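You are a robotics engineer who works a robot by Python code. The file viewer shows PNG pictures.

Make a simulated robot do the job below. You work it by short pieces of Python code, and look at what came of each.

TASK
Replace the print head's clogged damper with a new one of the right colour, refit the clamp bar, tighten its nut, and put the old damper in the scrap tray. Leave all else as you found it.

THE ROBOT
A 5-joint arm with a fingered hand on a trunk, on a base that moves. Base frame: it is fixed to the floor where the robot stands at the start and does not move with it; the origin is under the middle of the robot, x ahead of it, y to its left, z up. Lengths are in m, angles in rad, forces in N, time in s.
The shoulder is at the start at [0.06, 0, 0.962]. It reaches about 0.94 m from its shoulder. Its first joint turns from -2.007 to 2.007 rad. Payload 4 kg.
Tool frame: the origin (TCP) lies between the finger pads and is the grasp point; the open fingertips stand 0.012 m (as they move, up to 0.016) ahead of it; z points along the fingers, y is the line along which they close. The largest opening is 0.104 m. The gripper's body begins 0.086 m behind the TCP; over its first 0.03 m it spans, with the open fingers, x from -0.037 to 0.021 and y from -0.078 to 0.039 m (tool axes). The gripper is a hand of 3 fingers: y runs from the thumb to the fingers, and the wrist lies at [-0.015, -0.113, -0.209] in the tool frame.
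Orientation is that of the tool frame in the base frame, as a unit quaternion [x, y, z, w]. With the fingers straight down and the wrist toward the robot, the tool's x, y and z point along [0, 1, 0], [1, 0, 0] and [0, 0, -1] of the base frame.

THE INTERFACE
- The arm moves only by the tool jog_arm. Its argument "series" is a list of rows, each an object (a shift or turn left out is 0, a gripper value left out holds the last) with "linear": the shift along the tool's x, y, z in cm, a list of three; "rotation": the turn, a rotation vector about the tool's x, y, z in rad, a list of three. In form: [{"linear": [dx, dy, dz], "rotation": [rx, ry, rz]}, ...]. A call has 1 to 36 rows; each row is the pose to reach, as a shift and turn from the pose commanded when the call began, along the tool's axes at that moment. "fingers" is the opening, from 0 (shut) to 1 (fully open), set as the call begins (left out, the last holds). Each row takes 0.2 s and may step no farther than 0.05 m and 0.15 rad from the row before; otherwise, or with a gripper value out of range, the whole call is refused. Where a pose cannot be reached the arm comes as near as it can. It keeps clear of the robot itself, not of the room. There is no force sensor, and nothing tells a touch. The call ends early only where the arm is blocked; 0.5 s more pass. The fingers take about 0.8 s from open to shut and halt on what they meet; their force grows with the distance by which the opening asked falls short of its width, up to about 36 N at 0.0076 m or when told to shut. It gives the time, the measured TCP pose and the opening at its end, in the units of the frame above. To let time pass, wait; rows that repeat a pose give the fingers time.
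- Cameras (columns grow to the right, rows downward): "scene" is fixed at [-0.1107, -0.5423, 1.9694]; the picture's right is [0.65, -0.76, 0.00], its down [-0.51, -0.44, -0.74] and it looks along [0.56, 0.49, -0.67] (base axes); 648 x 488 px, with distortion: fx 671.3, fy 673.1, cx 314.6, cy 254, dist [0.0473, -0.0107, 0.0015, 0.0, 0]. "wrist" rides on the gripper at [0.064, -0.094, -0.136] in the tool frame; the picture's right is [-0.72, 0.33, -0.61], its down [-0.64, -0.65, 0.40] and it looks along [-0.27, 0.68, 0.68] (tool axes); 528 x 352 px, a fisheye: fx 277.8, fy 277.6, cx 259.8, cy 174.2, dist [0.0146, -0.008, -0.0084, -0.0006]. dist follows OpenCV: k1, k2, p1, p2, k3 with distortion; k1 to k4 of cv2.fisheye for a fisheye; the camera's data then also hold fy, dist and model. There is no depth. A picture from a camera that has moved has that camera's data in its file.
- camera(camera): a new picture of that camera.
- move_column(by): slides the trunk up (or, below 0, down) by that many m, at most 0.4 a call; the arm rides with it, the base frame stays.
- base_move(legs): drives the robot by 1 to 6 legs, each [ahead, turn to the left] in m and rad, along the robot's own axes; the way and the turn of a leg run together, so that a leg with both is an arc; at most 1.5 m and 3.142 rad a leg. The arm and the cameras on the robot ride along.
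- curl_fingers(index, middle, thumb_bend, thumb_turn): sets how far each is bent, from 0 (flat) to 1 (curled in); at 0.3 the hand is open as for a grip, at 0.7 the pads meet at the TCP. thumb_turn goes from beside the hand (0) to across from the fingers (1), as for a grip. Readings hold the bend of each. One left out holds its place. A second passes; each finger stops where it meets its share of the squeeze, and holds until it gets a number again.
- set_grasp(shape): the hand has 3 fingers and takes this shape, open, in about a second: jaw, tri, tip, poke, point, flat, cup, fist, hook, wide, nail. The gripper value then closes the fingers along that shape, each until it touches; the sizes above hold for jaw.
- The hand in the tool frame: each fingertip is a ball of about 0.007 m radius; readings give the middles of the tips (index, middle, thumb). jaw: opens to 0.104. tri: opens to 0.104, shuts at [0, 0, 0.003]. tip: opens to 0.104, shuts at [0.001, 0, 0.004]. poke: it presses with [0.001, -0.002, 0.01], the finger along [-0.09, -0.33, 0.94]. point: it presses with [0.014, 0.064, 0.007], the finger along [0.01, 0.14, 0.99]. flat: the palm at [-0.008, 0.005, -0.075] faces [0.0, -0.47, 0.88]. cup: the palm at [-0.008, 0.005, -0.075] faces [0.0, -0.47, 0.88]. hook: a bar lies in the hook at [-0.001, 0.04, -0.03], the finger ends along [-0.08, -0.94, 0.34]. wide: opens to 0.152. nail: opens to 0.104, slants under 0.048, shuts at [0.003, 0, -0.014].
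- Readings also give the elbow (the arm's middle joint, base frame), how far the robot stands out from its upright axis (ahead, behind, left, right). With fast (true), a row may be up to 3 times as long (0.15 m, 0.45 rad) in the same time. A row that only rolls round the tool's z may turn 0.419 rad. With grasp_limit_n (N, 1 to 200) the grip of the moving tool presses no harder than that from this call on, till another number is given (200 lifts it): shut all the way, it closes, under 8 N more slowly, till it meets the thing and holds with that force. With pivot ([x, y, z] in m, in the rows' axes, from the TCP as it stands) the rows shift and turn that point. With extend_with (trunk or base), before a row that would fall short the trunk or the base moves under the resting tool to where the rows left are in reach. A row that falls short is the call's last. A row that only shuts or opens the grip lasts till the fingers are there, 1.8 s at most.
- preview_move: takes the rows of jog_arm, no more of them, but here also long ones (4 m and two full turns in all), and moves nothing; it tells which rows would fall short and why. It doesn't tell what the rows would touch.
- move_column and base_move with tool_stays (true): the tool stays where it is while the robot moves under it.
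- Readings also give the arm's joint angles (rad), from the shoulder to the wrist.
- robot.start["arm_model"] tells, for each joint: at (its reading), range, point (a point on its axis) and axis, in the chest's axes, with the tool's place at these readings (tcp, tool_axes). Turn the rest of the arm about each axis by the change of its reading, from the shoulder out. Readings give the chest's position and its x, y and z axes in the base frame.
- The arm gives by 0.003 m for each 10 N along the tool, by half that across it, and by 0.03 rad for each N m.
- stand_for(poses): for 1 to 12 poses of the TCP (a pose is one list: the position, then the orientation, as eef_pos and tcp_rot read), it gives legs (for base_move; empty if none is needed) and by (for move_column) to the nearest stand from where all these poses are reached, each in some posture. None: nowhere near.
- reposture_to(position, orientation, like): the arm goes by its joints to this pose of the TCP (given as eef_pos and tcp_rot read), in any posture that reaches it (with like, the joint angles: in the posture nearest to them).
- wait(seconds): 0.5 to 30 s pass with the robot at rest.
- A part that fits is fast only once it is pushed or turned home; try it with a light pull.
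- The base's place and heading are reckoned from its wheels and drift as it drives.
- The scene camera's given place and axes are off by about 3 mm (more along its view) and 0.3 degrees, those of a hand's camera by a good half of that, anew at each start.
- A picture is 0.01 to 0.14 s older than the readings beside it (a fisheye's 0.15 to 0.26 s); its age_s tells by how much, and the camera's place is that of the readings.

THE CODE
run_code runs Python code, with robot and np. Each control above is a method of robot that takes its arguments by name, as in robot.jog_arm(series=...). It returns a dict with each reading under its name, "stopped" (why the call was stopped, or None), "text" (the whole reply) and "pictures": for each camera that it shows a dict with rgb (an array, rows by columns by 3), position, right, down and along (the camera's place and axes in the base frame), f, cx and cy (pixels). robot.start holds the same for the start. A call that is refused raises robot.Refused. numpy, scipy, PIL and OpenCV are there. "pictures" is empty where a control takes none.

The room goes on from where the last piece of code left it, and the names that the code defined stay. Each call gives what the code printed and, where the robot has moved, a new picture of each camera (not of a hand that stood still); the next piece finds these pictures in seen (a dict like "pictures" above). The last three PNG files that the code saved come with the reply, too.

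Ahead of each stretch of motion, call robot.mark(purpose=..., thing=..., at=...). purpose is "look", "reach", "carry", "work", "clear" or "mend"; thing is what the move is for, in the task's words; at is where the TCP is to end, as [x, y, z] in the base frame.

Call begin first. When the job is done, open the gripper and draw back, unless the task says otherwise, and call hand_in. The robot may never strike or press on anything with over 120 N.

Request:
begin()

```text
The code runs in /workdir/runs/start0.
time_s: 0.0
eef_pos: [0.5838, -0.3392, 1.2038]
tcp_rot: [0.884, 0.467, 0.0, 0.0]
opening: 0.1034
shape: jaw
bend: [0.3, 0.3, 0.3, 0.97]
fingertips: [[0.0059, 0.0588, 0.0027], [-0.012, 0.0599, 0.0043], [0.0002, -0.0583, 0.002]]
joint angles: [0.599, 0.504, 0.0, 0.67, 0.0, 1.321, 0.002]
elbow: [0.225, -0.1092, 1.2448]
trunk travel left (down, up): [-0.475, 0.515]
robot x, y, heading: [0.0013, 0.004, -0.006]
stands out: [0.647, 0.286, 0.326, 0.398]
chest position: [0.0006, -0.0006, 0.9615]
chest axes: [[1.0, 0.0, 0.0], [0.0, 1.0, 0.0], [0.0, 0.0, 1.0]]
at 0 s; pictures: scene, wrist
```

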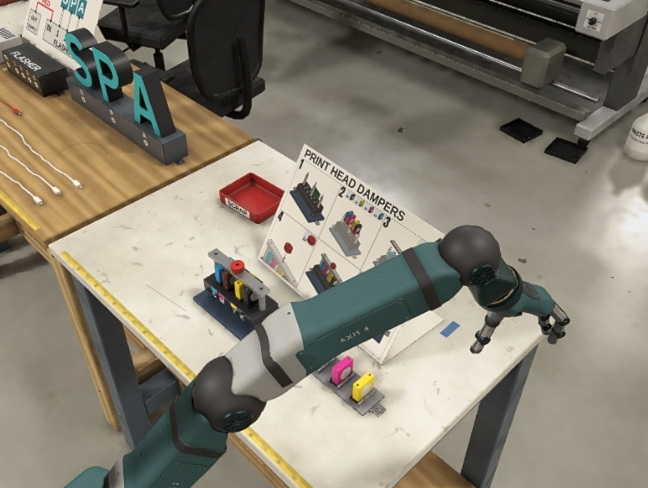

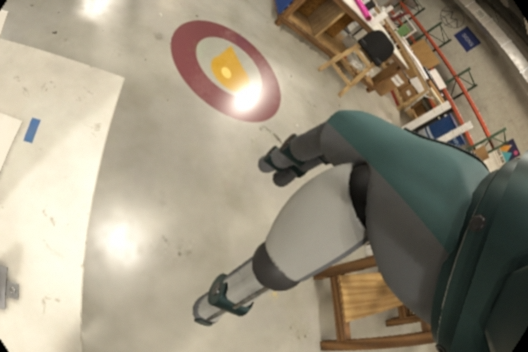

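```python
from PIL import Image
import cv2, json
s=robot.start
for k,v in s.items():
    if k not in('pictures','text'): print(k,v)
for k,p in s['pictures'].items():
    print(k,{a:b for a,b in p.items() if a!='rgb'})
def crop(img,box,sc,name):
    im=Image.fromarray(img).crop(box); im=im.resize((int(im.width*sc),int(im.height*sc)),Image.BICUBIC); im.save(name)
sc=robot.camera(camera='scene')
img=sc['pictures']['scene']['rgb']
crop(img,(180,230,300,350),8,'a.png')
crop(img,(245,135,455,335),5,'b.png')
crop(img,(290,320,410,440),7,'c.png')
```

```text
stopped None
time_s 0.0
eef_pos [0.5838, -0.3392, 1.2038]
tcp_rot [0.884, 0.467, 0.0, 0.0]
opening 0.1034
shape jaw
bend [0.3, 0.3, 0.3, 0.97]
fingertips [[0.0059, 0.0588, 0.0027], [-0.012, 0.0599, 0.0043], [0.0002, -0.0583, 0.002]]
joint angles [0.599, 0.504, 0.0, 0.67, 0.0, 1.321, 0.002]
elbow [0.225, -0.1092, 1.2448]
trunk travel left (down, up) [-0.475, 0.515]
robot x, y, heading [0.0013, 0.004, -0.006]
stands out [0.647, 0.286, 0.326, 0.398]
chest position [0.0006, -0.0006, 0.9615]
chest axes [[1.0, 0.0, 0.0], [0.0, 1.0, 0.0], [0.0, 0.0, 1.0]]
arm_model {'at': [0.59795, 0.5051, 0.0, 0.67003, 0.0, 1.32052, 0.00175], 'range': [[-1.95477, 1.95477], [-0.31416, 2.70526], [0.0, 0.0], [0.03491, 2.56563], [0.0, 0.0], [-2.00713, 2.00713], [-3.00197, 3.00197]], 'point': [[0.06, 0.0, -0.0999], [0.06, 0.0, 0.0001], [0.1007, -0.0277, 0.0892], [0.2227, -0.1108, 0.279], [0.2974, -0.1617, 0.3572], [0.4813, -0.2869, 0.4501], [0.5161, -0.3107, 0.3942]], 'axis': [[0.0, 0.0, -1.0], [0.5629, 0.8265, 0.0], [0.0, 0.0, 0.0], [0.5629, 0.8265, 0.0], [0.0, 0.0, 0.0], [0.5629, 0.8265, 0.0], [0.4975, -0.3388, -0.7986]], 'slides': [False, False, False, False, False, False, False], 'tcp': [0.5837, -0.3383, 0.2409], 'tool_axes': [[0.5641, 0.8257, 0.0011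], [0.8257, -0.5641, 0.0001], [0.0007, 0.0008, -1.0]]}
scene {'position': array([-0.1107, -0.5423,  1.9694]), 'right': array([ 0.6546, -0.7559,  0.    ]), 'down': array([-0.5056, -0.4379, -0.7434]), 'along': array([ 0.5619,  0.4866, -0.6689]), 'f': 671.3, 'cx': 314.6, 'cy': 254.0, 'fy': 673.1, 'dist': array([ 0.0473, -0.0107,  0.0015,  0.    ,  0.    ]), 'model': 'radial', 'age_s': 0.12}
wrist {'position': array([ 0.5415, -0.2325,  1.3378]), 'right': array([-0.1367, -0.778 ,  0.6132]), 'down': array([-0.8995, -0.1619, -0.406 ]), 'along': array([ 0.4151, -0.607 , -0.6776]), 'f': 277.8, 'cx': 259.8, 'cy': 174.2, 'fy': 277.6, 'dist': array([ 0.0146, -0.008 , -0.0084, -0.0006]), 'model': 'fisheye', 'age_s': 0.179}
at 0 s; pictures: a.png, b.png, c.png
```

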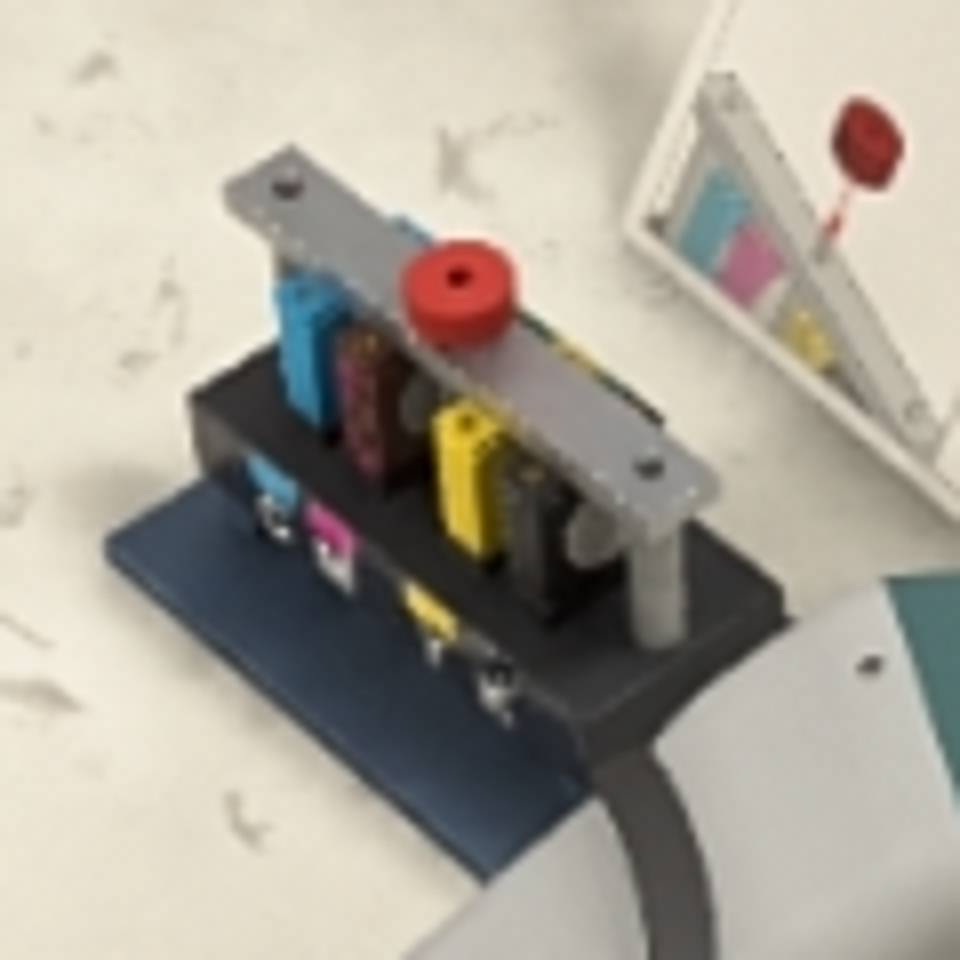

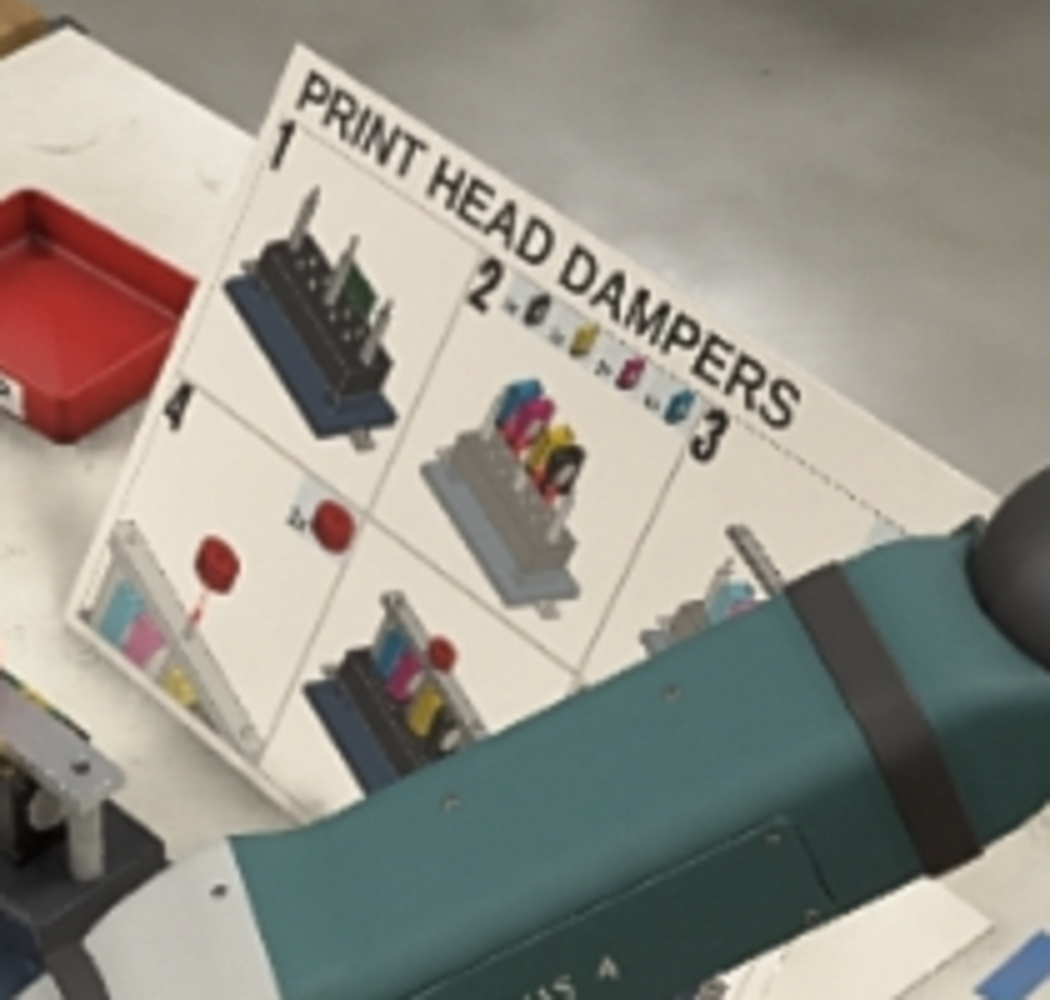

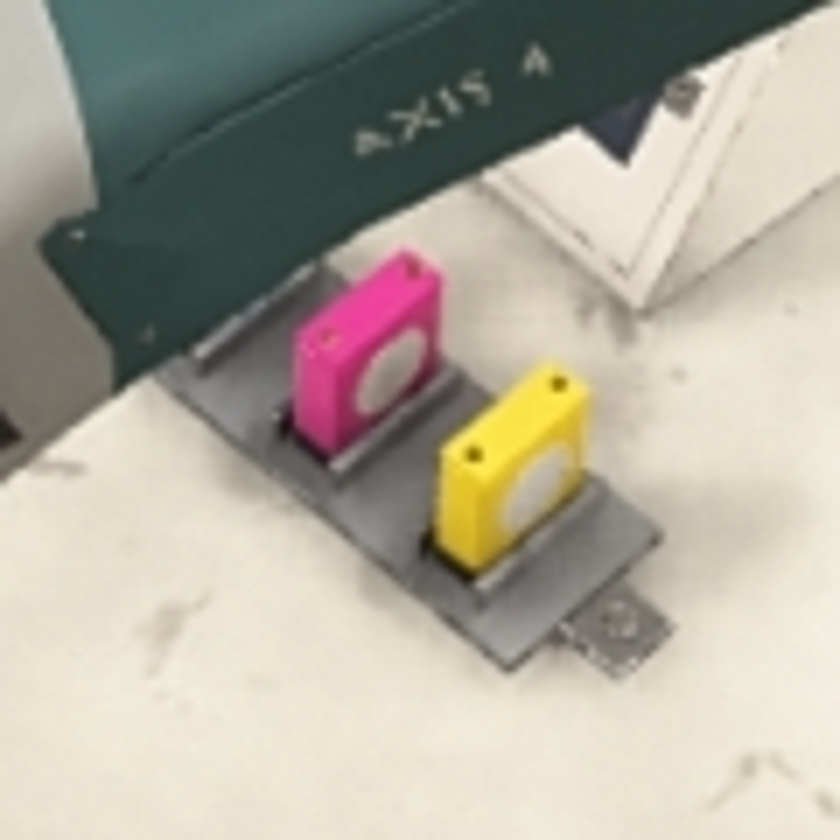

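```python
from scipy.spatial.transform import Rotation as Rot
from scipy.optimize import least_squares
np.set_printoptions(precision=4,suppress=True,linewidth=160)
def Kof(p): return np.array([[p['f'],0,p['cx']],[0,p['fy'],p['cy']],[0,0,1.]])
def Rcam(p):
    M=np.array([p['right'],p['down'],p['along']]).T
    u,_,vt=np.linalg.svd(M); return u@vt
def ray(p,uv):
    uv=np.array(uv,float).reshape(-1,1,2)
    if p['model']=='fisheye': n=cv2.fisheye.undistortPoints(uv,Kof(p),np.array(p['dist'],float))
    else: n=cv2.undistortPoints(uv,Kof(p),np.array(p['dist'],float))
    n=n.reshape(-1,2); d=np.c_[n,np.ones(len(n))]@Rcam(p).T
    d/=np.linalg.norm(d,axis=1)[:,None]
    return d if len(d)>1 else d[0]
def proj(p,X):
    X=np.array(X,float); one=X.ndim==1; X=X.reshape(-1,3)
    c=(X-p['position'])@Rcam(p)
    if p['model']=='fisheye':
        r=np.hypot(c[:,0],c[:,1]); th=np.arctan2(r,c[:,2]); k=p['dist']
        td=th*(1+k[0]*th**2+k[1]*th**4+k[2]*th**6+k[3]*th**8)
        uv=np.c_[p['f']*td*c[:,0]/r+p['cx'],p['fy']*td*c[:,1]/r+p['cy']]
    else:
        uv=cv2.projectPoints(c,np.zeros(3),np.zeros(3),Kof(p),np.array(p['dist'],float))[0].reshape(-1,2)
    return uv[0] if one else uv
def onz(p,uv,z):
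    d=ray(p,uv); return p['position']+d*((z-p['position'][2])/d[...,2])[...,None]
def tri(obs):
    A=np.zeros((3,3));b=np.zeros(3)
    for p,uv in obs:
        d=ray(p,uv);M=np.eye(3)-np.outer(d,d);w=1.0
        A+=M*w;b+=M@p['position']*w
    X=np.linalg.solve(A,b)
    return X,[np.round(proj(p,X)-uv,1) for p,uv in obs]
def avg(cam,n=6):
    ps=[robot.camera(camera=cam)['pictures'][cam] for i in range(n)]
    p=dict(ps[-1]); p['rgb']=np.clip(np.mean([q['rgb'].astype(float) for q in ps],0)+.5,0,255).astype(np.uint8); return p
from PIL import ImageDraw
def zoom(p,box,sc,name,pts=None,grid=10,gamma=1.0,lines=None):
    a=p['rgb']
    if gamma!=1: a=(255*(a/255.)**gamma).astype(np.uint8)
    im=Image.fromarray(a).crop(box); im=im.resize((int(im.width*sc),int(im.height*sc)),Image.BICUBIC)
    d=ImageDraw.Draw(im)
    f=lambda u,v:((u+.5-box[0])*sc,(v+.5-box[1])*sc)
    if grid:
        for u in range(-(-box[0]//grid)*grid,box[2],grid):
            x,_=f(u,0); d.line([(x,0),(x,8)],fill=(0,160,0)); d.text((x+2,8),str(u),fill=(0,130,0))
        for v in range(-(-box[1]//grid)*grid,box[3],grid):
            _,y=f(0,v); d.line([(0,y),(8,y)],fill=(0,160,0)); d.text((10,y-5),str(v),fill=(0,130,0))
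    if pts is not None:
        for u,v in np.array(pts).reshape(-1,2):
            x,y=f(u,v); d.line([(x-5,y),(x+5,y)],fill=(0,255,0)); d.line([(x,y-5),(x,y+5)],fill=(0,255,0))
    if lines is not None:
        for L in lines: d.line([f(u,v) for u,v in L],fill=(0,255,0))
    im.save(name)
S0=avg('scene',8); W0=avg('wrist',8)
zoom(W0,(0,0,180,352),3,'a.png',grid=20)
zoom(S0,(340,290,560,440),5,'b.png')
zoom(S0,(180,230,300,350),8,'c.png',gamma=0.7)
```

```text
at 0 s; pictures: a.png, b.png, c.png
```

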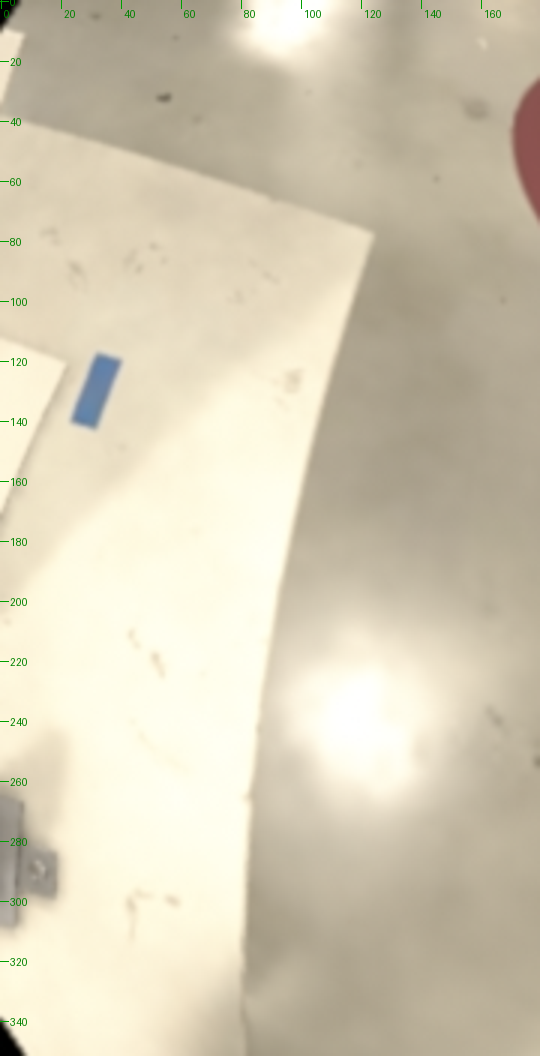

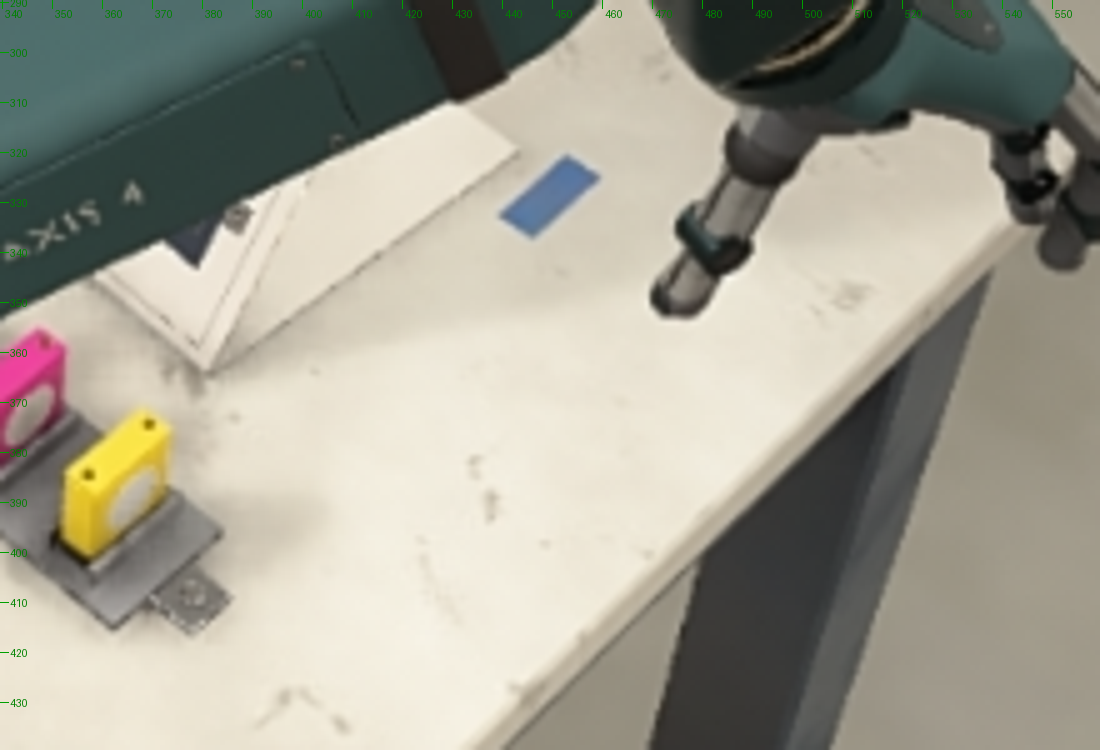

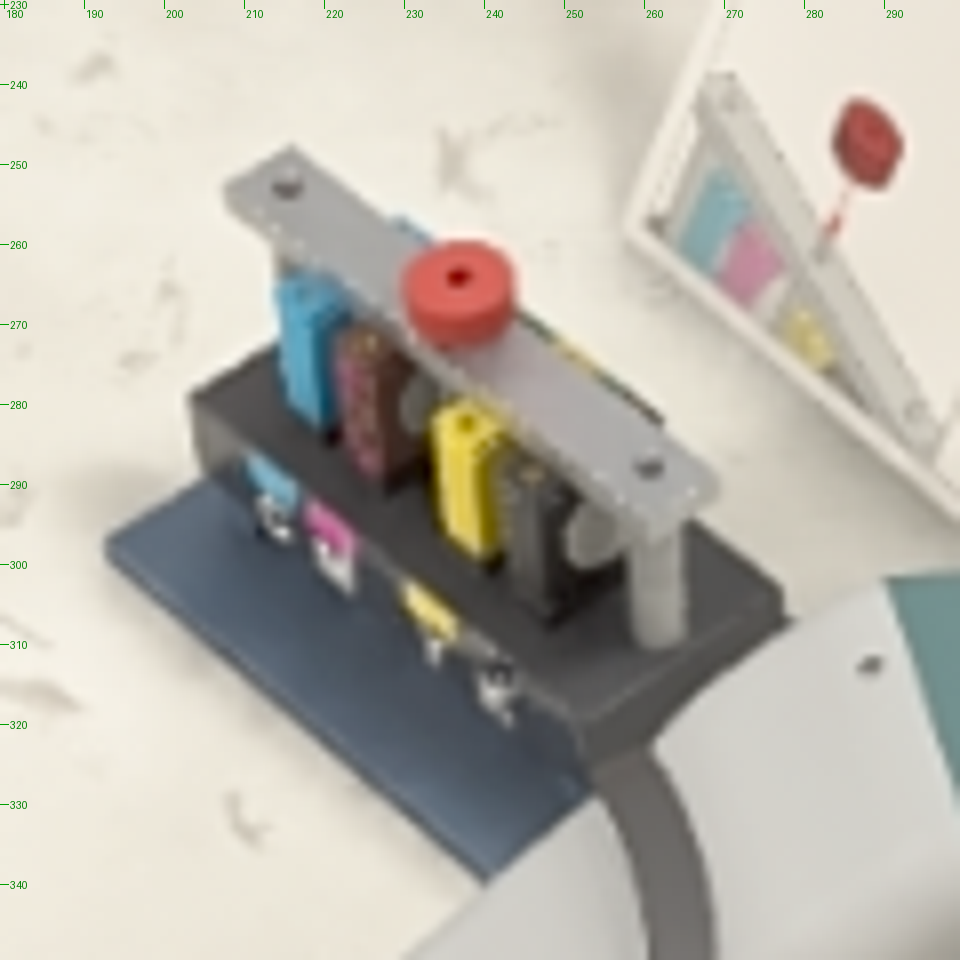

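```python
for n,a,b in [('tape',(449.3,328.7),(31.8,130)),('screw',(378.5,408.5),(13,290)),('signc',(443.3,319.5),(22,120.5)),('spot',(509.5,348.5),(97,126.5)),('spot2',(437.8,390.5),(52,221)),('spot3',(407.5,434.3),(57,299.8))]:
    print(n,tri([(S0,a),(W0,b)]))
```

```text
tape (array([ 0.8048, -0.1344,  0.8933]), [array([ 2., -0.]), array([-2.1,  1. ])])
screw (array([ 0.5473, -0.1397,  0.8851]), [array([2.1, 1. ]), array([-2.4,  0.4])])
signc (array([ 0.8235, -0.1083,  0.8874]), [array([2. , 0.1]), array([-2. ,  0.8])])
spot (array([ 0.8376, -0.2554,  0.8964]), [array([ 1.2, -0.7]), array([-0.9,  1.2])])
spot2 (array([ 0.66  , -0.2003,  0.8831]), [array([1.8, 0.2]), array([-1.9,  0.9])])
spot3 (array([ 0.5407, -0.2119,  0.8804]), [array([2. , 0.6]), array([-2.2,  0.8])])
at 0 s; pictures: none, as the robot has not moved
```

```python
zt=0.885
for n,uv,z in [('tableFL',(49,245),zt),('tableBL',(258,140),zt),('tableFront',(310,487),zt),('tableR',(430,440),zt),
 ('plateFL',(192.5,298),zt+.004),('plateFR',(240,339),zt+.004),('blkFL',(203,279),zt+.035),('blkFR',(252,319),zt+.035),('blkBR',(277,304),zt+.035),
 ('nut',(236.8,264),zt+.103),('holeL',(215.3,252.8),zt+.09),('holeR',(260.6,287.8),zt+.09),
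 ('rackFR',(362.3,415),zt+.003),('rackBR',(384,396),zt+.003),('rackFL',(312,373.5),zt+.003),
 ('spM1',(336.3,368),zt+.048),('spM2',(348.5,358),zt+.048),('spY1',(357,384.3),zt+.048),('spY2',(369.3,374.2),zt+.048),
 ('signBL',(258,259),zt),('signBR',(380.5,364),zt),('signBack',(443.3,319.5),zt),('tray1',(219,191),zt+.03),('tray2',(251,173),zt+.03),('tray3',(286,192),zt+.03),('tray4',(258,215),zt+.03)]:
    print(n,onz(S0,uv,z))
AM=robot.start['arm_model']
q0=np.array(AM['at']); PT=np.array(AM['point']); AX=np.array(AM['axis']); RNG=np.array(AM['range'])
R0=np.array(AM['tool_axes']).T; u,_,vt=np.linalg.svd(R0); R0=u@vt; p0=np.array(AM['tcp'])
JI=[0,1,3,5,6]
def fk(q,pts=False):
    R=np.eye(3);t=np.zeros(3);P=[]
    for i in JI:
        P.append(R@PT[i]+t)
        a=AX[i]/np.linalg.norm(AX[i]); Ri=Rot.from_rotvec(a*(q[i]-q0[i])).as_matrix()
        ti=PT[i]-Ri@PT[i]; t=R@ti+t; R=R@Ri
    return (R@p0+t,R@R0,P) if pts else (R@p0+t,R@R0)
aT=R0.T@AX[6]; print('roll axis in tool',aT,'pt',R0.T@(PT[6]-p0),'wrist',R0.T@(PT[5]-p0))
q=q0.copy(); q[0]=0; print(fk(q,True))
print(robot.start['text'])
zoom(S0,(205,160,305,235),9,'a.png')
```

```text
tableFL [0.4021 0.7572 0.885 ]
tableBL [1.0721 0.7044 0.885 ]
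tableFront [ 0.3394 -0.142   0.885 ]
tableR [ 0.5538 -0.2477  0.885 ]
plateFL [0.507  0.3543 0.889 ]
plateFR [0.4923 0.1878 0.889 ]
blkFL [0.5441 0.3556 0.92  ]
blkFR [0.5301 0.1872 0.92  ]
blkBR [0.5962 0.1772 0.92  ]
nut [0.5802 0.2771 0.988 ]
holeL [0.5836 0.3502 0.975 ]
holeR [0.5707 0.1976 0.975 ]
rackFR [ 0.5129 -0.122   0.888 ]
rackBR [ 0.5749 -0.1273  0.888 ]
rackFL [0.524  0.0142 0.888 ]
spM1 [ 0.5384 -0.0359  0.933 ]
spM2 [ 0.5731 -0.0383  0.933 ]
spY1 [ 0.5343 -0.0901  0.933 ]
spY2 [ 0.5685 -0.0932  0.933 ]
signBL [0.6981 0.3374 0.885 ]
signBR [ 0.6355 -0.074   0.885 ]
signBack [ 0.8231 -0.1039  0.885 ]
tray1 [0.7972 0.575  0.915 ]
tray2 [0.9097 0.5692 0.915 ]
tray3 [0.9089 0.4396 0.915 ]
tray4 [0.7925 0.4277 0.915 ]
roll axis in tool [0.     0.6018 0.7987] pt [-0.0152 -0.0714 -0.1533] wrist [-0.0151 -0.1135 -0.2092]
(array([0.6833, 0.0152, 0.2409]), array([[ 0.0014,  1.    ,  0.0001],
       [ 1.    , -0.0014,  0.0011],
       [ 0.0011,  0.0001, -1.    ]]), [array([ 0.06  ,  0.    , -0.0999]), array([0.06  , 0.    , 0.0001]), array([0.2568, 0.    , 0.279 ]), array([0.5697, 0.0001, 0.4501]), array([ 0.6119, -0.    ,  0.3942])])
time_s: 0.0
eef_pos: [0.5838, -0.3392, 1.2038]
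tcp_rot: [0.884, 0.467, 0.0, 0.0]
opening: 0.1034
shape: jaw
bend: [0.3, 0.3, 0.3, 0.97]
fingertips: [[0.0059, 0.0588, 0.0027], [-0.012, 0.0599, 0.0043], [0.0002, -0.0583, 0.002]]
joint angles: [0.599, 0.504, 0.0, 0.67, 0.0, 1.321, 0.002]
elbow: [0.225, -0.1092, 1.2448]
trunk travel left (down, up): [-0.475, 0.515]
robot x, y, heading: [0.0013, 0.004, -0.006]
stands out: [0.647, 0.286, 0.326, 0.398]
chest position: [0.0006, -0.0006, 0.9615]
chest axes: [[1.0, 0.0, 0.0], [0.0, 1.0, 0.0], [0.0, 0.0, 1.0]]
at 0 s; pictures: a.png
```

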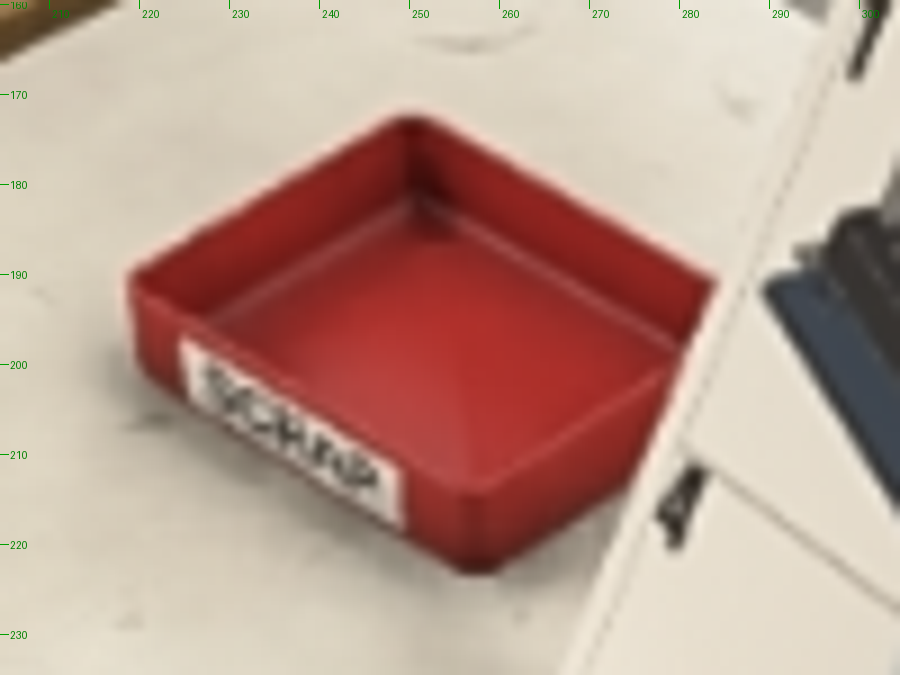

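```python
def drive(p,legs,n=1):
    x,y,t=p;out=[]
    for d,a in legs:
        for i in range(n):
            dd,aa=d/n,a/n
            c=dd*np.sinc(aa/2/np.pi); x+=c*np.cos(t+aa/2); y+=c*np.sin(t+aa/2); t+=aa; out.append((x,y,t))
    return np.array(out)
yawH=np.radians(-4.8); ex=np.array([np.cos(yawH),np.sin(yawH)]); ey=np.array([-ex[1],ex[0]])
slot=np.array([0.579,0.292]); sh=slot-0.61*ex; base=sh-0.06*ey; tgt=np.r_[base,yawH+np.pi/2]
f=lambda v:drive((0,0,0),[(-0.05,0),(v[0],v[1]),(v[2],tgt[2]-v[1])])[-1][:2]-tgt[:2]
for a1 in (0.75,0.85,0.95):
    r=least_squares(lambda v:f([v[0],a1,v[1]]),[-0.13,0.4]); legs=[(-0.05,0),(r.x[0],a1),(r.x[1],tgt[2]-a1)]
    P=drive((0,0,0),legs,20); cl=[]
    for x,y,t in P:
        for cx,cy in ((.3,-.326),(.3,.326),(-.286,-.326)):
            X=x+cx*np.cos(t)-cy*np.sin(t);Y=y+cx*np.sin(t)+cy*np.cos(t); cl.append(0.349+0.07*Y-X)
    print(np.round(legs,3).tolist(),P[-1],min(cl))
```

```text
[[-0.05, 0.0], [-0.165, 0.75], [0.389, 0.737]] [-0.0339  0.2833  1.487 ] 0.024623684901676435
[[-0.05, 0.0], [-0.146, 0.85], [0.378, 0.637]] [-0.0339  0.2833  1.487 ] 0.028121069469827065
[[-0.05, 0.0], [-0.127, 0.95], [0.366, 0.537]] [-0.0339  0.2833  1.487 ] 0.028679999999999983
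at 0 s; pictures: none, as the robot has not moved
```

```python
robot.mark(purpose='reach',thing='nut of the clamp bar',at=[0.58,0.275,0.985])
r=robot.base_move(legs=[[-0.05,0.0],[-0.146,0.85],[0.378,0.637]])
print(r['text'])
```

```text
time_s: 5.4
eef_pos: [0.3719, 0.8266, 1.2035]
tcp_rot: [0.343, 0.939, 0.001, 0.0]
opening: 0.1034
shape: jaw
bend: [0.3, 0.3, 0.3, 0.97]
fingertips: [[0.0059, 0.0588, 0.0027], [-0.012, 0.0599, 0.0043], [0.0002, -0.0583, 0.002]]
joint angles: [0.597, 0.504, 0.0, 0.67, 0.0, 1.321, 0.002]
elbow: [0.1094, 0.4924, 1.2392]
trunk travel left (down, up): [-0.475, 0.515]
robot x, y, heading: [-0.0225, 0.2817, 1.467]
stands out: [0.647, 0.286, 0.326, 0.397]
chest position: [-0.025, 0.283, 0.9623]
chest axes: [[0.1022, 0.9948, -0.0002], [-0.9948, 0.1022, 0.0001], [0.0001, 0.0002, 1.0]]
at 5 s; pictures: scene, wrist
```

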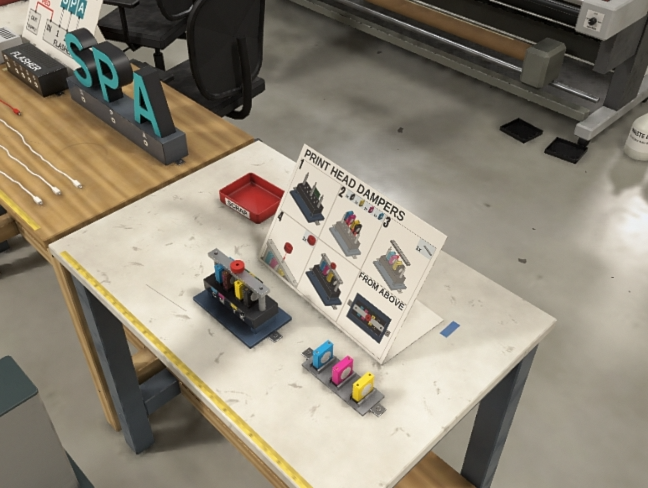

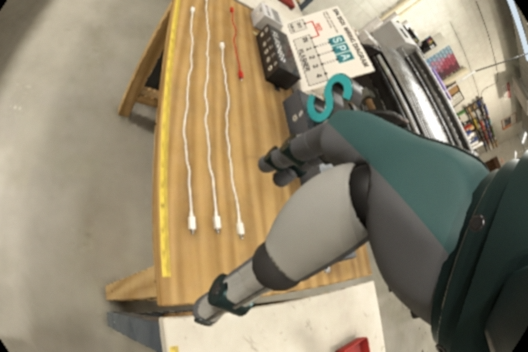

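```python
R1=r
S1=avg('scene',12); W1=avg('wrist',6)
zoom(S1,(250,135,455,370),5,'a.png',grid=20)
zoom(S1,(185,240,300,355),9,'b.png',gamma=0.7)
zoom(S1,(295,330,395,425),10,'c.png')
```

```text
at 5 s; pictures: a.png, b.png, c.png
```

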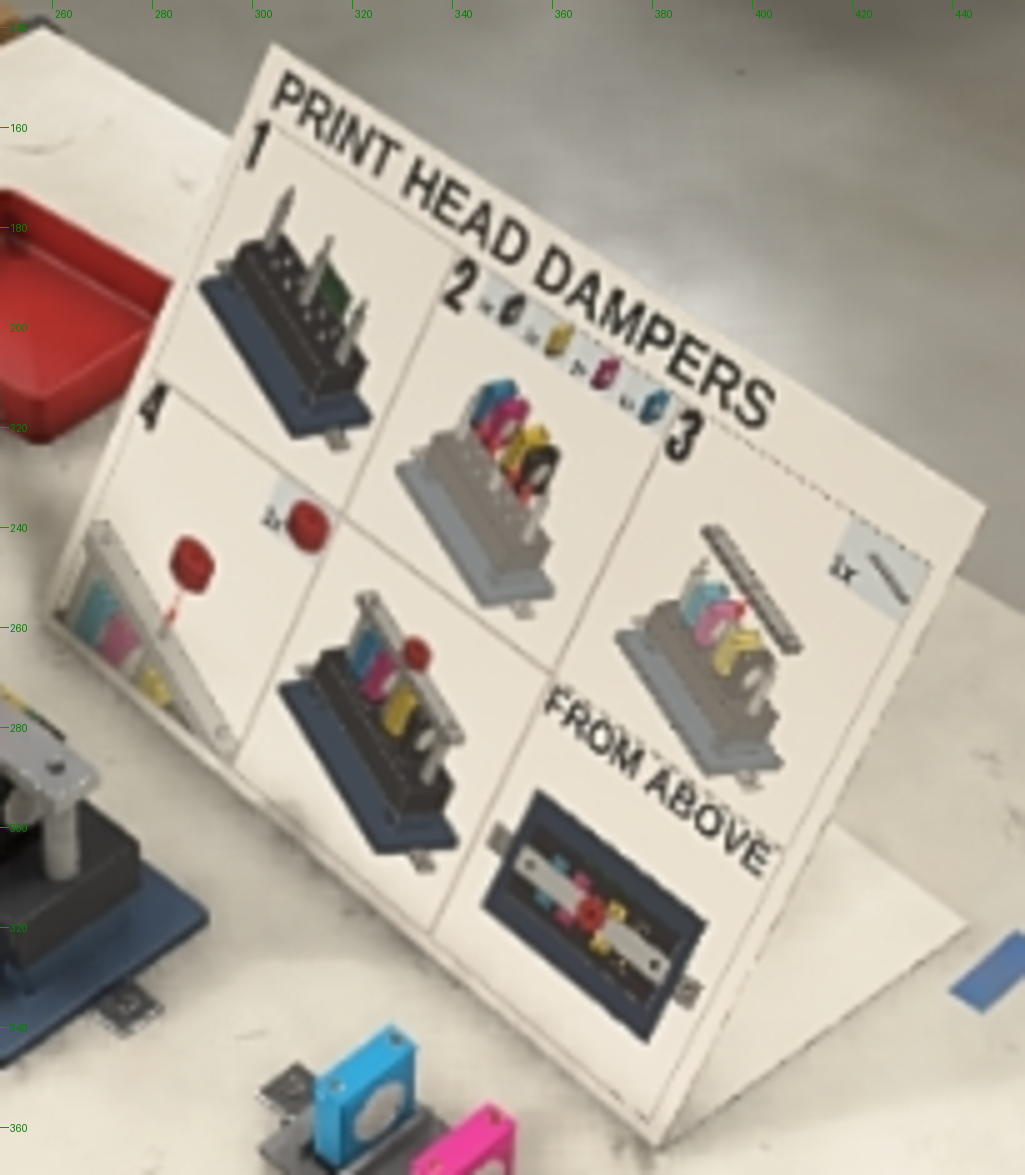

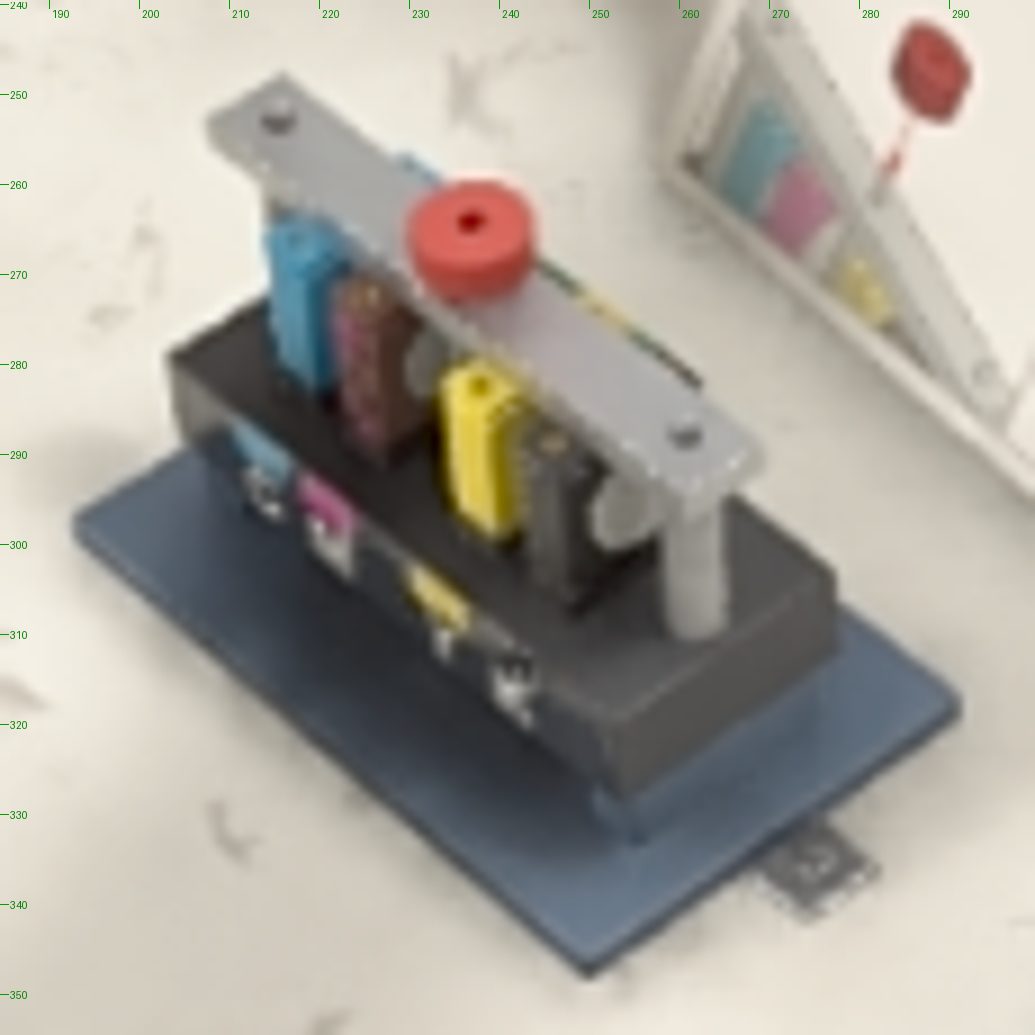

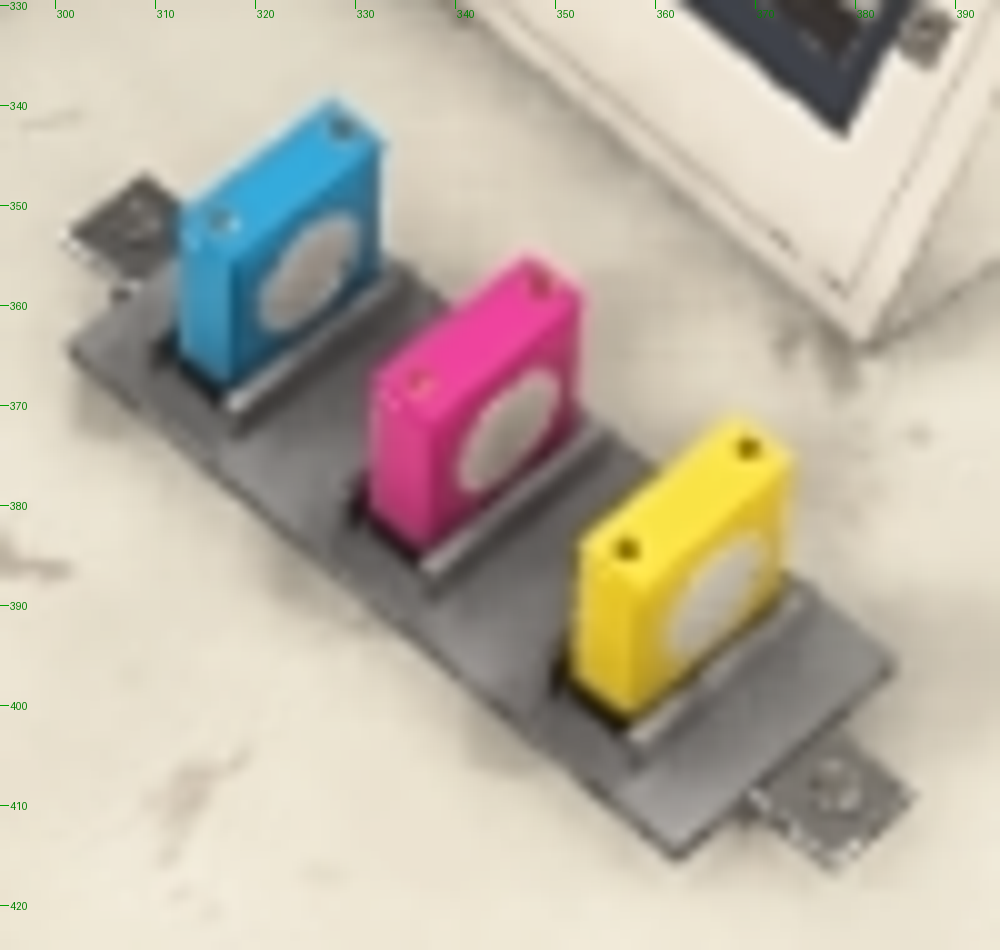

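```python
aT=np.array([0,0.6018,0.7987]); aT/=np.linalg.norm(aT); wT=np.array([-0.0151,-0.1135,-0.2092])
def pose_of(r): return np.array(r['eef_pos'],float),Rot.from_quat(r['tcp_rot']).as_matrix()
class G: pass
g=G()
def sync_base(r):
    g.cp=np.array(r['chest position']); ca=np.array(r['chest axes']); g.head=np.arctan2(ca[0][1],ca[0][0])
    g.sh=g.cp+0.06*np.array([np.cos(g.head),np.sin(g.head),0])
def Rz(a): return Rot.from_rotvec([0,0,a]).as_matrix()
RD=np.array([[0,1,0],[1,0,0],[0,0,-1.]]).T
def Rtool(psi,tau=0,pitch=0):
    # psi: azimuth of pinch line, pitch: about tool x (fingers lean outward when >0), tau: about pinch line
    return Rz(psi)@RD@Rot.from_rotvec([-pitch,0,0]).as_matrix()@Rot.from_rotvec([0,tau,0]).as_matrix()
def offplane(p,R):
    w=p+R@wT-g.sh; a=R@aT; n=np.array([-w[1],w[0],0]); return a@n/np.linalg.norm(n)
from scipy.optimize import brentq
def solve_tau(pp,psi,off=np.zeros(3),pitch=0):
    f=lambda t:offplane(pp-Rtool(psi,t,pitch)@off,Rtool(psi,t,pitch))
    t=brentq(f,-1.25,1.25); R=Rtool(psi,t,pitch); return pp-R@off,R,t
def solve_psi(pp,tau=0,off=np.zeros(3),pitch=0):
    a0=np.arctan2(*(pp-g.sh)[[1,0]])
    f=lambda s:offplane(pp-Rtool(s,tau,pitch)@off,Rtool(s,tau,pitch))
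    s=brentq(f,a0-1.2,a0+1.2); R=Rtool(s,tau,pitch); return pp-R@off,R,s
def rows_for(poses):
    pc,Rc=g.C
    return [{'linear':(100*Rc.T@(p-pc)).tolist(),'rotation':Rot.from_matrix(Rc.T@R).as_rotvec().tolist()} for p,R in poses]
def steps(poses):
    P=[g.C]+list(poses)
    return max(np.linalg.norm(a[0]-b[0]) for a,b in zip(P,P[1:])),max(Rot.from_matrix(a[1].T@b[1]).magnitude() for a,b in zip(P,P[1:]))
LOG=[]
def go(poses,quiet=False,**kw):
    r=robot.jog_arm(series=rows_for(poses),**kw); g.r=r; LOG.append((poses[-1],{k:v for k,v in r.items() if k!='pictures'}))
    g.C=poses[-1]; p,R=pose_of(r)
    if r['stopped']: print('STOPPED',r['stopped']); print(r['text'])
    if not quiet: print('t',r['time_s'],'pos',p,'err mm',1000*(p-g.C[0]),'rot err',Rot.from_matrix(R@g.C[1].T).as_rotvec(),'open',r['opening'],'q',r['joint angles'],'tips',r['fingertips'])
    return r
def ease(n):
    t=np.arange(1,n+1)/n; return 0.5*t+0.5*(3*t**2-2*t**3)
sync_base(R1); g.C=pose_of(R1); print(g.sh,offplane(*g.C),solve_psi(g.C[0])[2],np.arctan2(g.C[1][1,1],g.C[1][0,1]))
print(Rtool(0,0,0.3)[:,2])
def polar(p): d=p-g.sh; return np.array([np.hypot(d[0],d[1]),np.arctan2(d[1],d[0]),p[2]])
def unpolar(v): return np.array([g.sh[0]+v[0]*np.cos(v[1]),g.sh[1]+v[0]*np.sin(v[1]),v[2]])
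a=polar(g.C[0]); b=polar(np.array([0.55,0.33,1.10]))
poses=[solve_psi(unpolar(a+(b-a)*np.array([t,t,t*t])))[:2] for t in ease(17)]
print(steps(poses))
print(robot.preview_move(series=rows_for(poses))['text'])
```

```text
[-0.0189  0.3427  0.9623] 0.003036005816048902 0.8672102067236487 0.8703479421520798
[ 0.2955  0.     -0.9553]
(np.float64(0.040879079931254655), 0.06730946570248987)
every row is in reach
fingertips at the last pose, as now bent (base frame): [[0.607, 0.333, 1.097], [0.608, 0.316, 1.096], [0.49, 0.333, 1.098]]
at 5 s; pictures: scene, wrist
```

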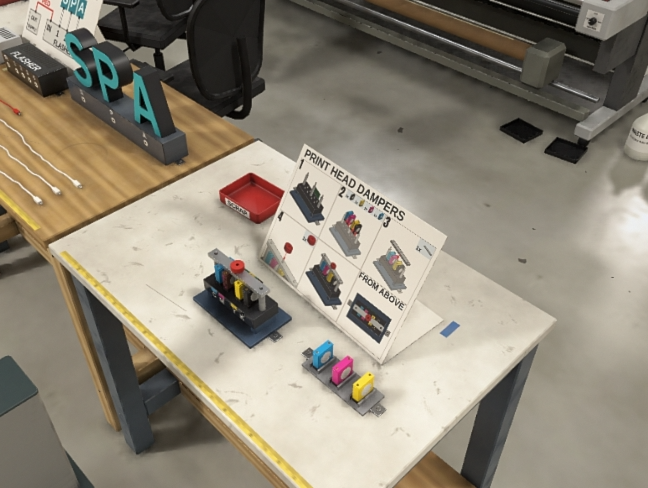

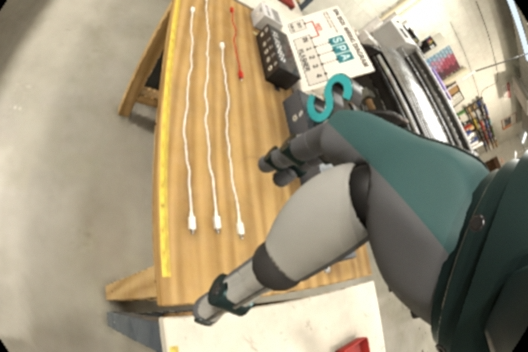

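```python
robot.mark(purpose='reach',thing='nut of the clamp bar',at=[0.58,0.275,0.985])
r=robot.set_grasp(shape='tip'); print(r['text'])
a=polar(g.C[0]); b=polar(np.array([0.51,0.305,1.075]))
poses=[solve_psi(unpolar(a+(b-a)*np.array([t,t,t*t])))[:2] for t in ease(17)]
print(steps(poses))
r=go(poses); print(r['text'])
W2=avg('wrist',8); S2=avg('scene',4); R2=r
zoom(W2,(100,100,340,330),4.5,'a.png',grid=20)
```

```text
time_s: 6.3
eef_pos: [0.3716, 0.8264, 1.2037]
tcp_rot: [0.343, 0.939, 0.001, 0.0]
opening: 0.0978
shape: tip
bend: [0.31, 0.9, 0.3, 0.97]
fingertips: [[0.0, 0.0593, 0.0023], [-0.0087, -0.0043, -0.044], [0.0002, -0.0583, 0.002]]
joint angles: [0.597, 0.504, 0.0, 0.67, 0.0, 1.321, 0.002]
elbow: [0.1094, 0.4924, 1.2392]
trunk travel left (down, up): [-0.475, 0.515]
robot x, y, heading: [-0.0225, 0.2817, 1.467]
stands out: [0.642, 0.286, 0.326, 0.382]
chest position: [-0.0251, 0.2828, 0.9623]
chest axes: [[0.102, 0.9948, 0.0], [-0.9948, 0.102, 0.0], [0.0, 0.0, 1.0]]
(np.float64(0.04235988093756739), 0.0710393434703088)
t 10.4 pos [0.5091 0.3052 1.0733] err mm [-0.9  0.2 -1.7] rot err [ 0.0001  0.0028 -0.0008] open 0.0978 q [1.566, 0.063, 0.0, 1.655, 0.0, 0.782, 0.003] tips [[0.0, 0.0593, 0.0023], [-0.0093, -0.0037, -0.0464], [-0.0003, -0.06, 0.0022]]
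time_s: 10.4
eef_pos: [0.5091, 0.3052, 1.0733]
tcp_rot: [0.742, 0.671, -0.001, -0.001]
opening: 0.0978
shape: tip
bend: [0.31, 0.93, 0.3, 0.97]
fingertips: [[0.0, 0.0593, 0.0023], [-0.0093, -0.0037, -0.0464], [-0.0003, -0.06, 0.0022]]
joint angles: [1.566, 0.063, 0.0, 1.655, 0.0, 0.782, 0.003]
elbow: [0.0387, 0.3351, 1.2978]
joints allow a turn about the tool's z of: [0.0, 0.0]
trunk travel left (down, up): [-0.475, 0.515]
robot x, y, heading: [-0.0225, 0.2817, 1.467]
stands out: [0.286, 0.286, 0.326, 0.595]
chest position: [-0.025, 0.2828, 0.9623]
chest axes: [[0.102, 0.9948, 0.0], [-0.9948, 0.102, 0.0], [0.0, 0.0, 1.0]]
at 12 s; pictures: scene, wrist, a.png
```

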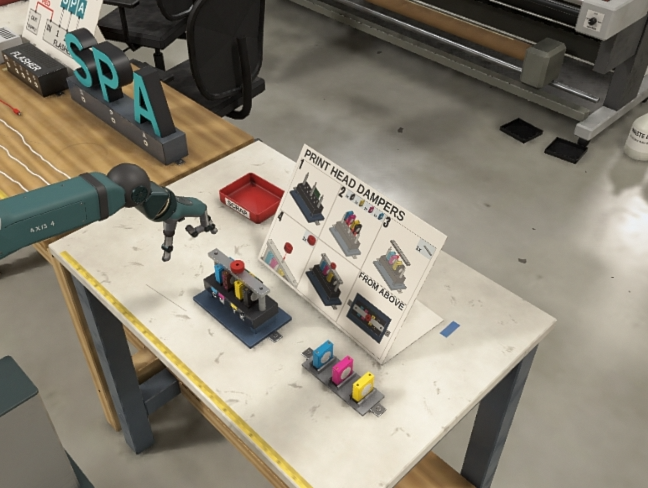

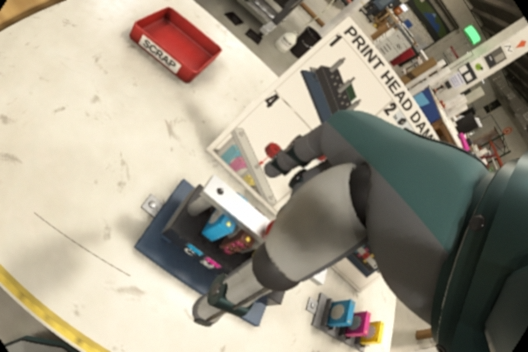

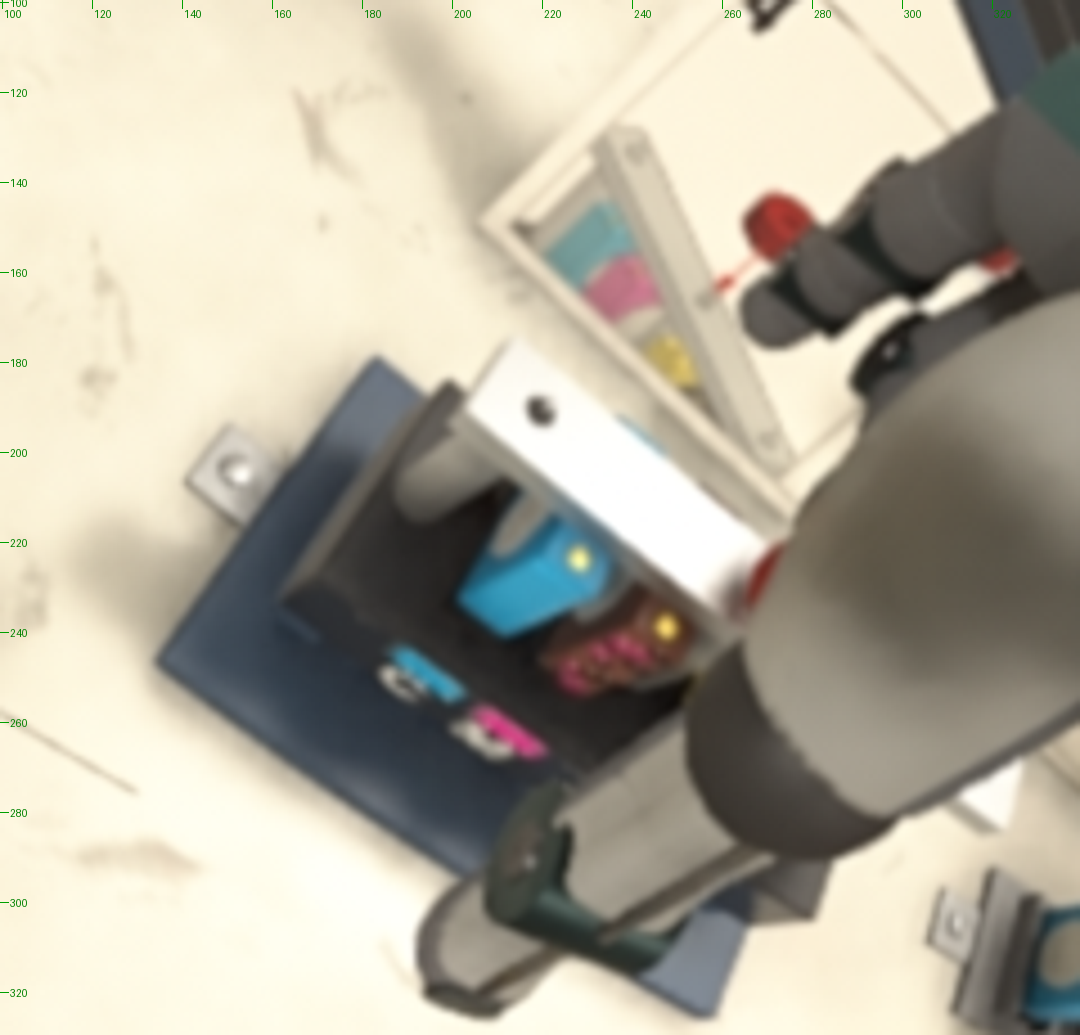

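```python
zoom(W2,(110,0,370,130),4,'a.png',grid=20)
zoom(W2,(295,280,400,352),9,'b.png',grid=10)
zoom(S1,(110,160,300,370),5,'c.png',grid=20)
print({a:b for a,b in W2.items() if a!='rgb'})
```

```text
{'position': array([0.4217, 0.3792, 1.211 ]), 'right': array([ 0.2549, -0.7496,  0.6109]), 'down': array([-0.7149, -0.5714, -0.403 ]), 'along': array([ 0.6511, -0.334 , -0.6815]), 'f': 277.8, 'cx': 259.8, 'cy': 174.2, 'fy': 277.6, 'dist': array([ 0.0146, -0.008 , -0.0084, -0.0006]), 'model': 'fisheye', 'age_s': 0.175}
at 12 s; pictures: a.png, b.png, c.png
```

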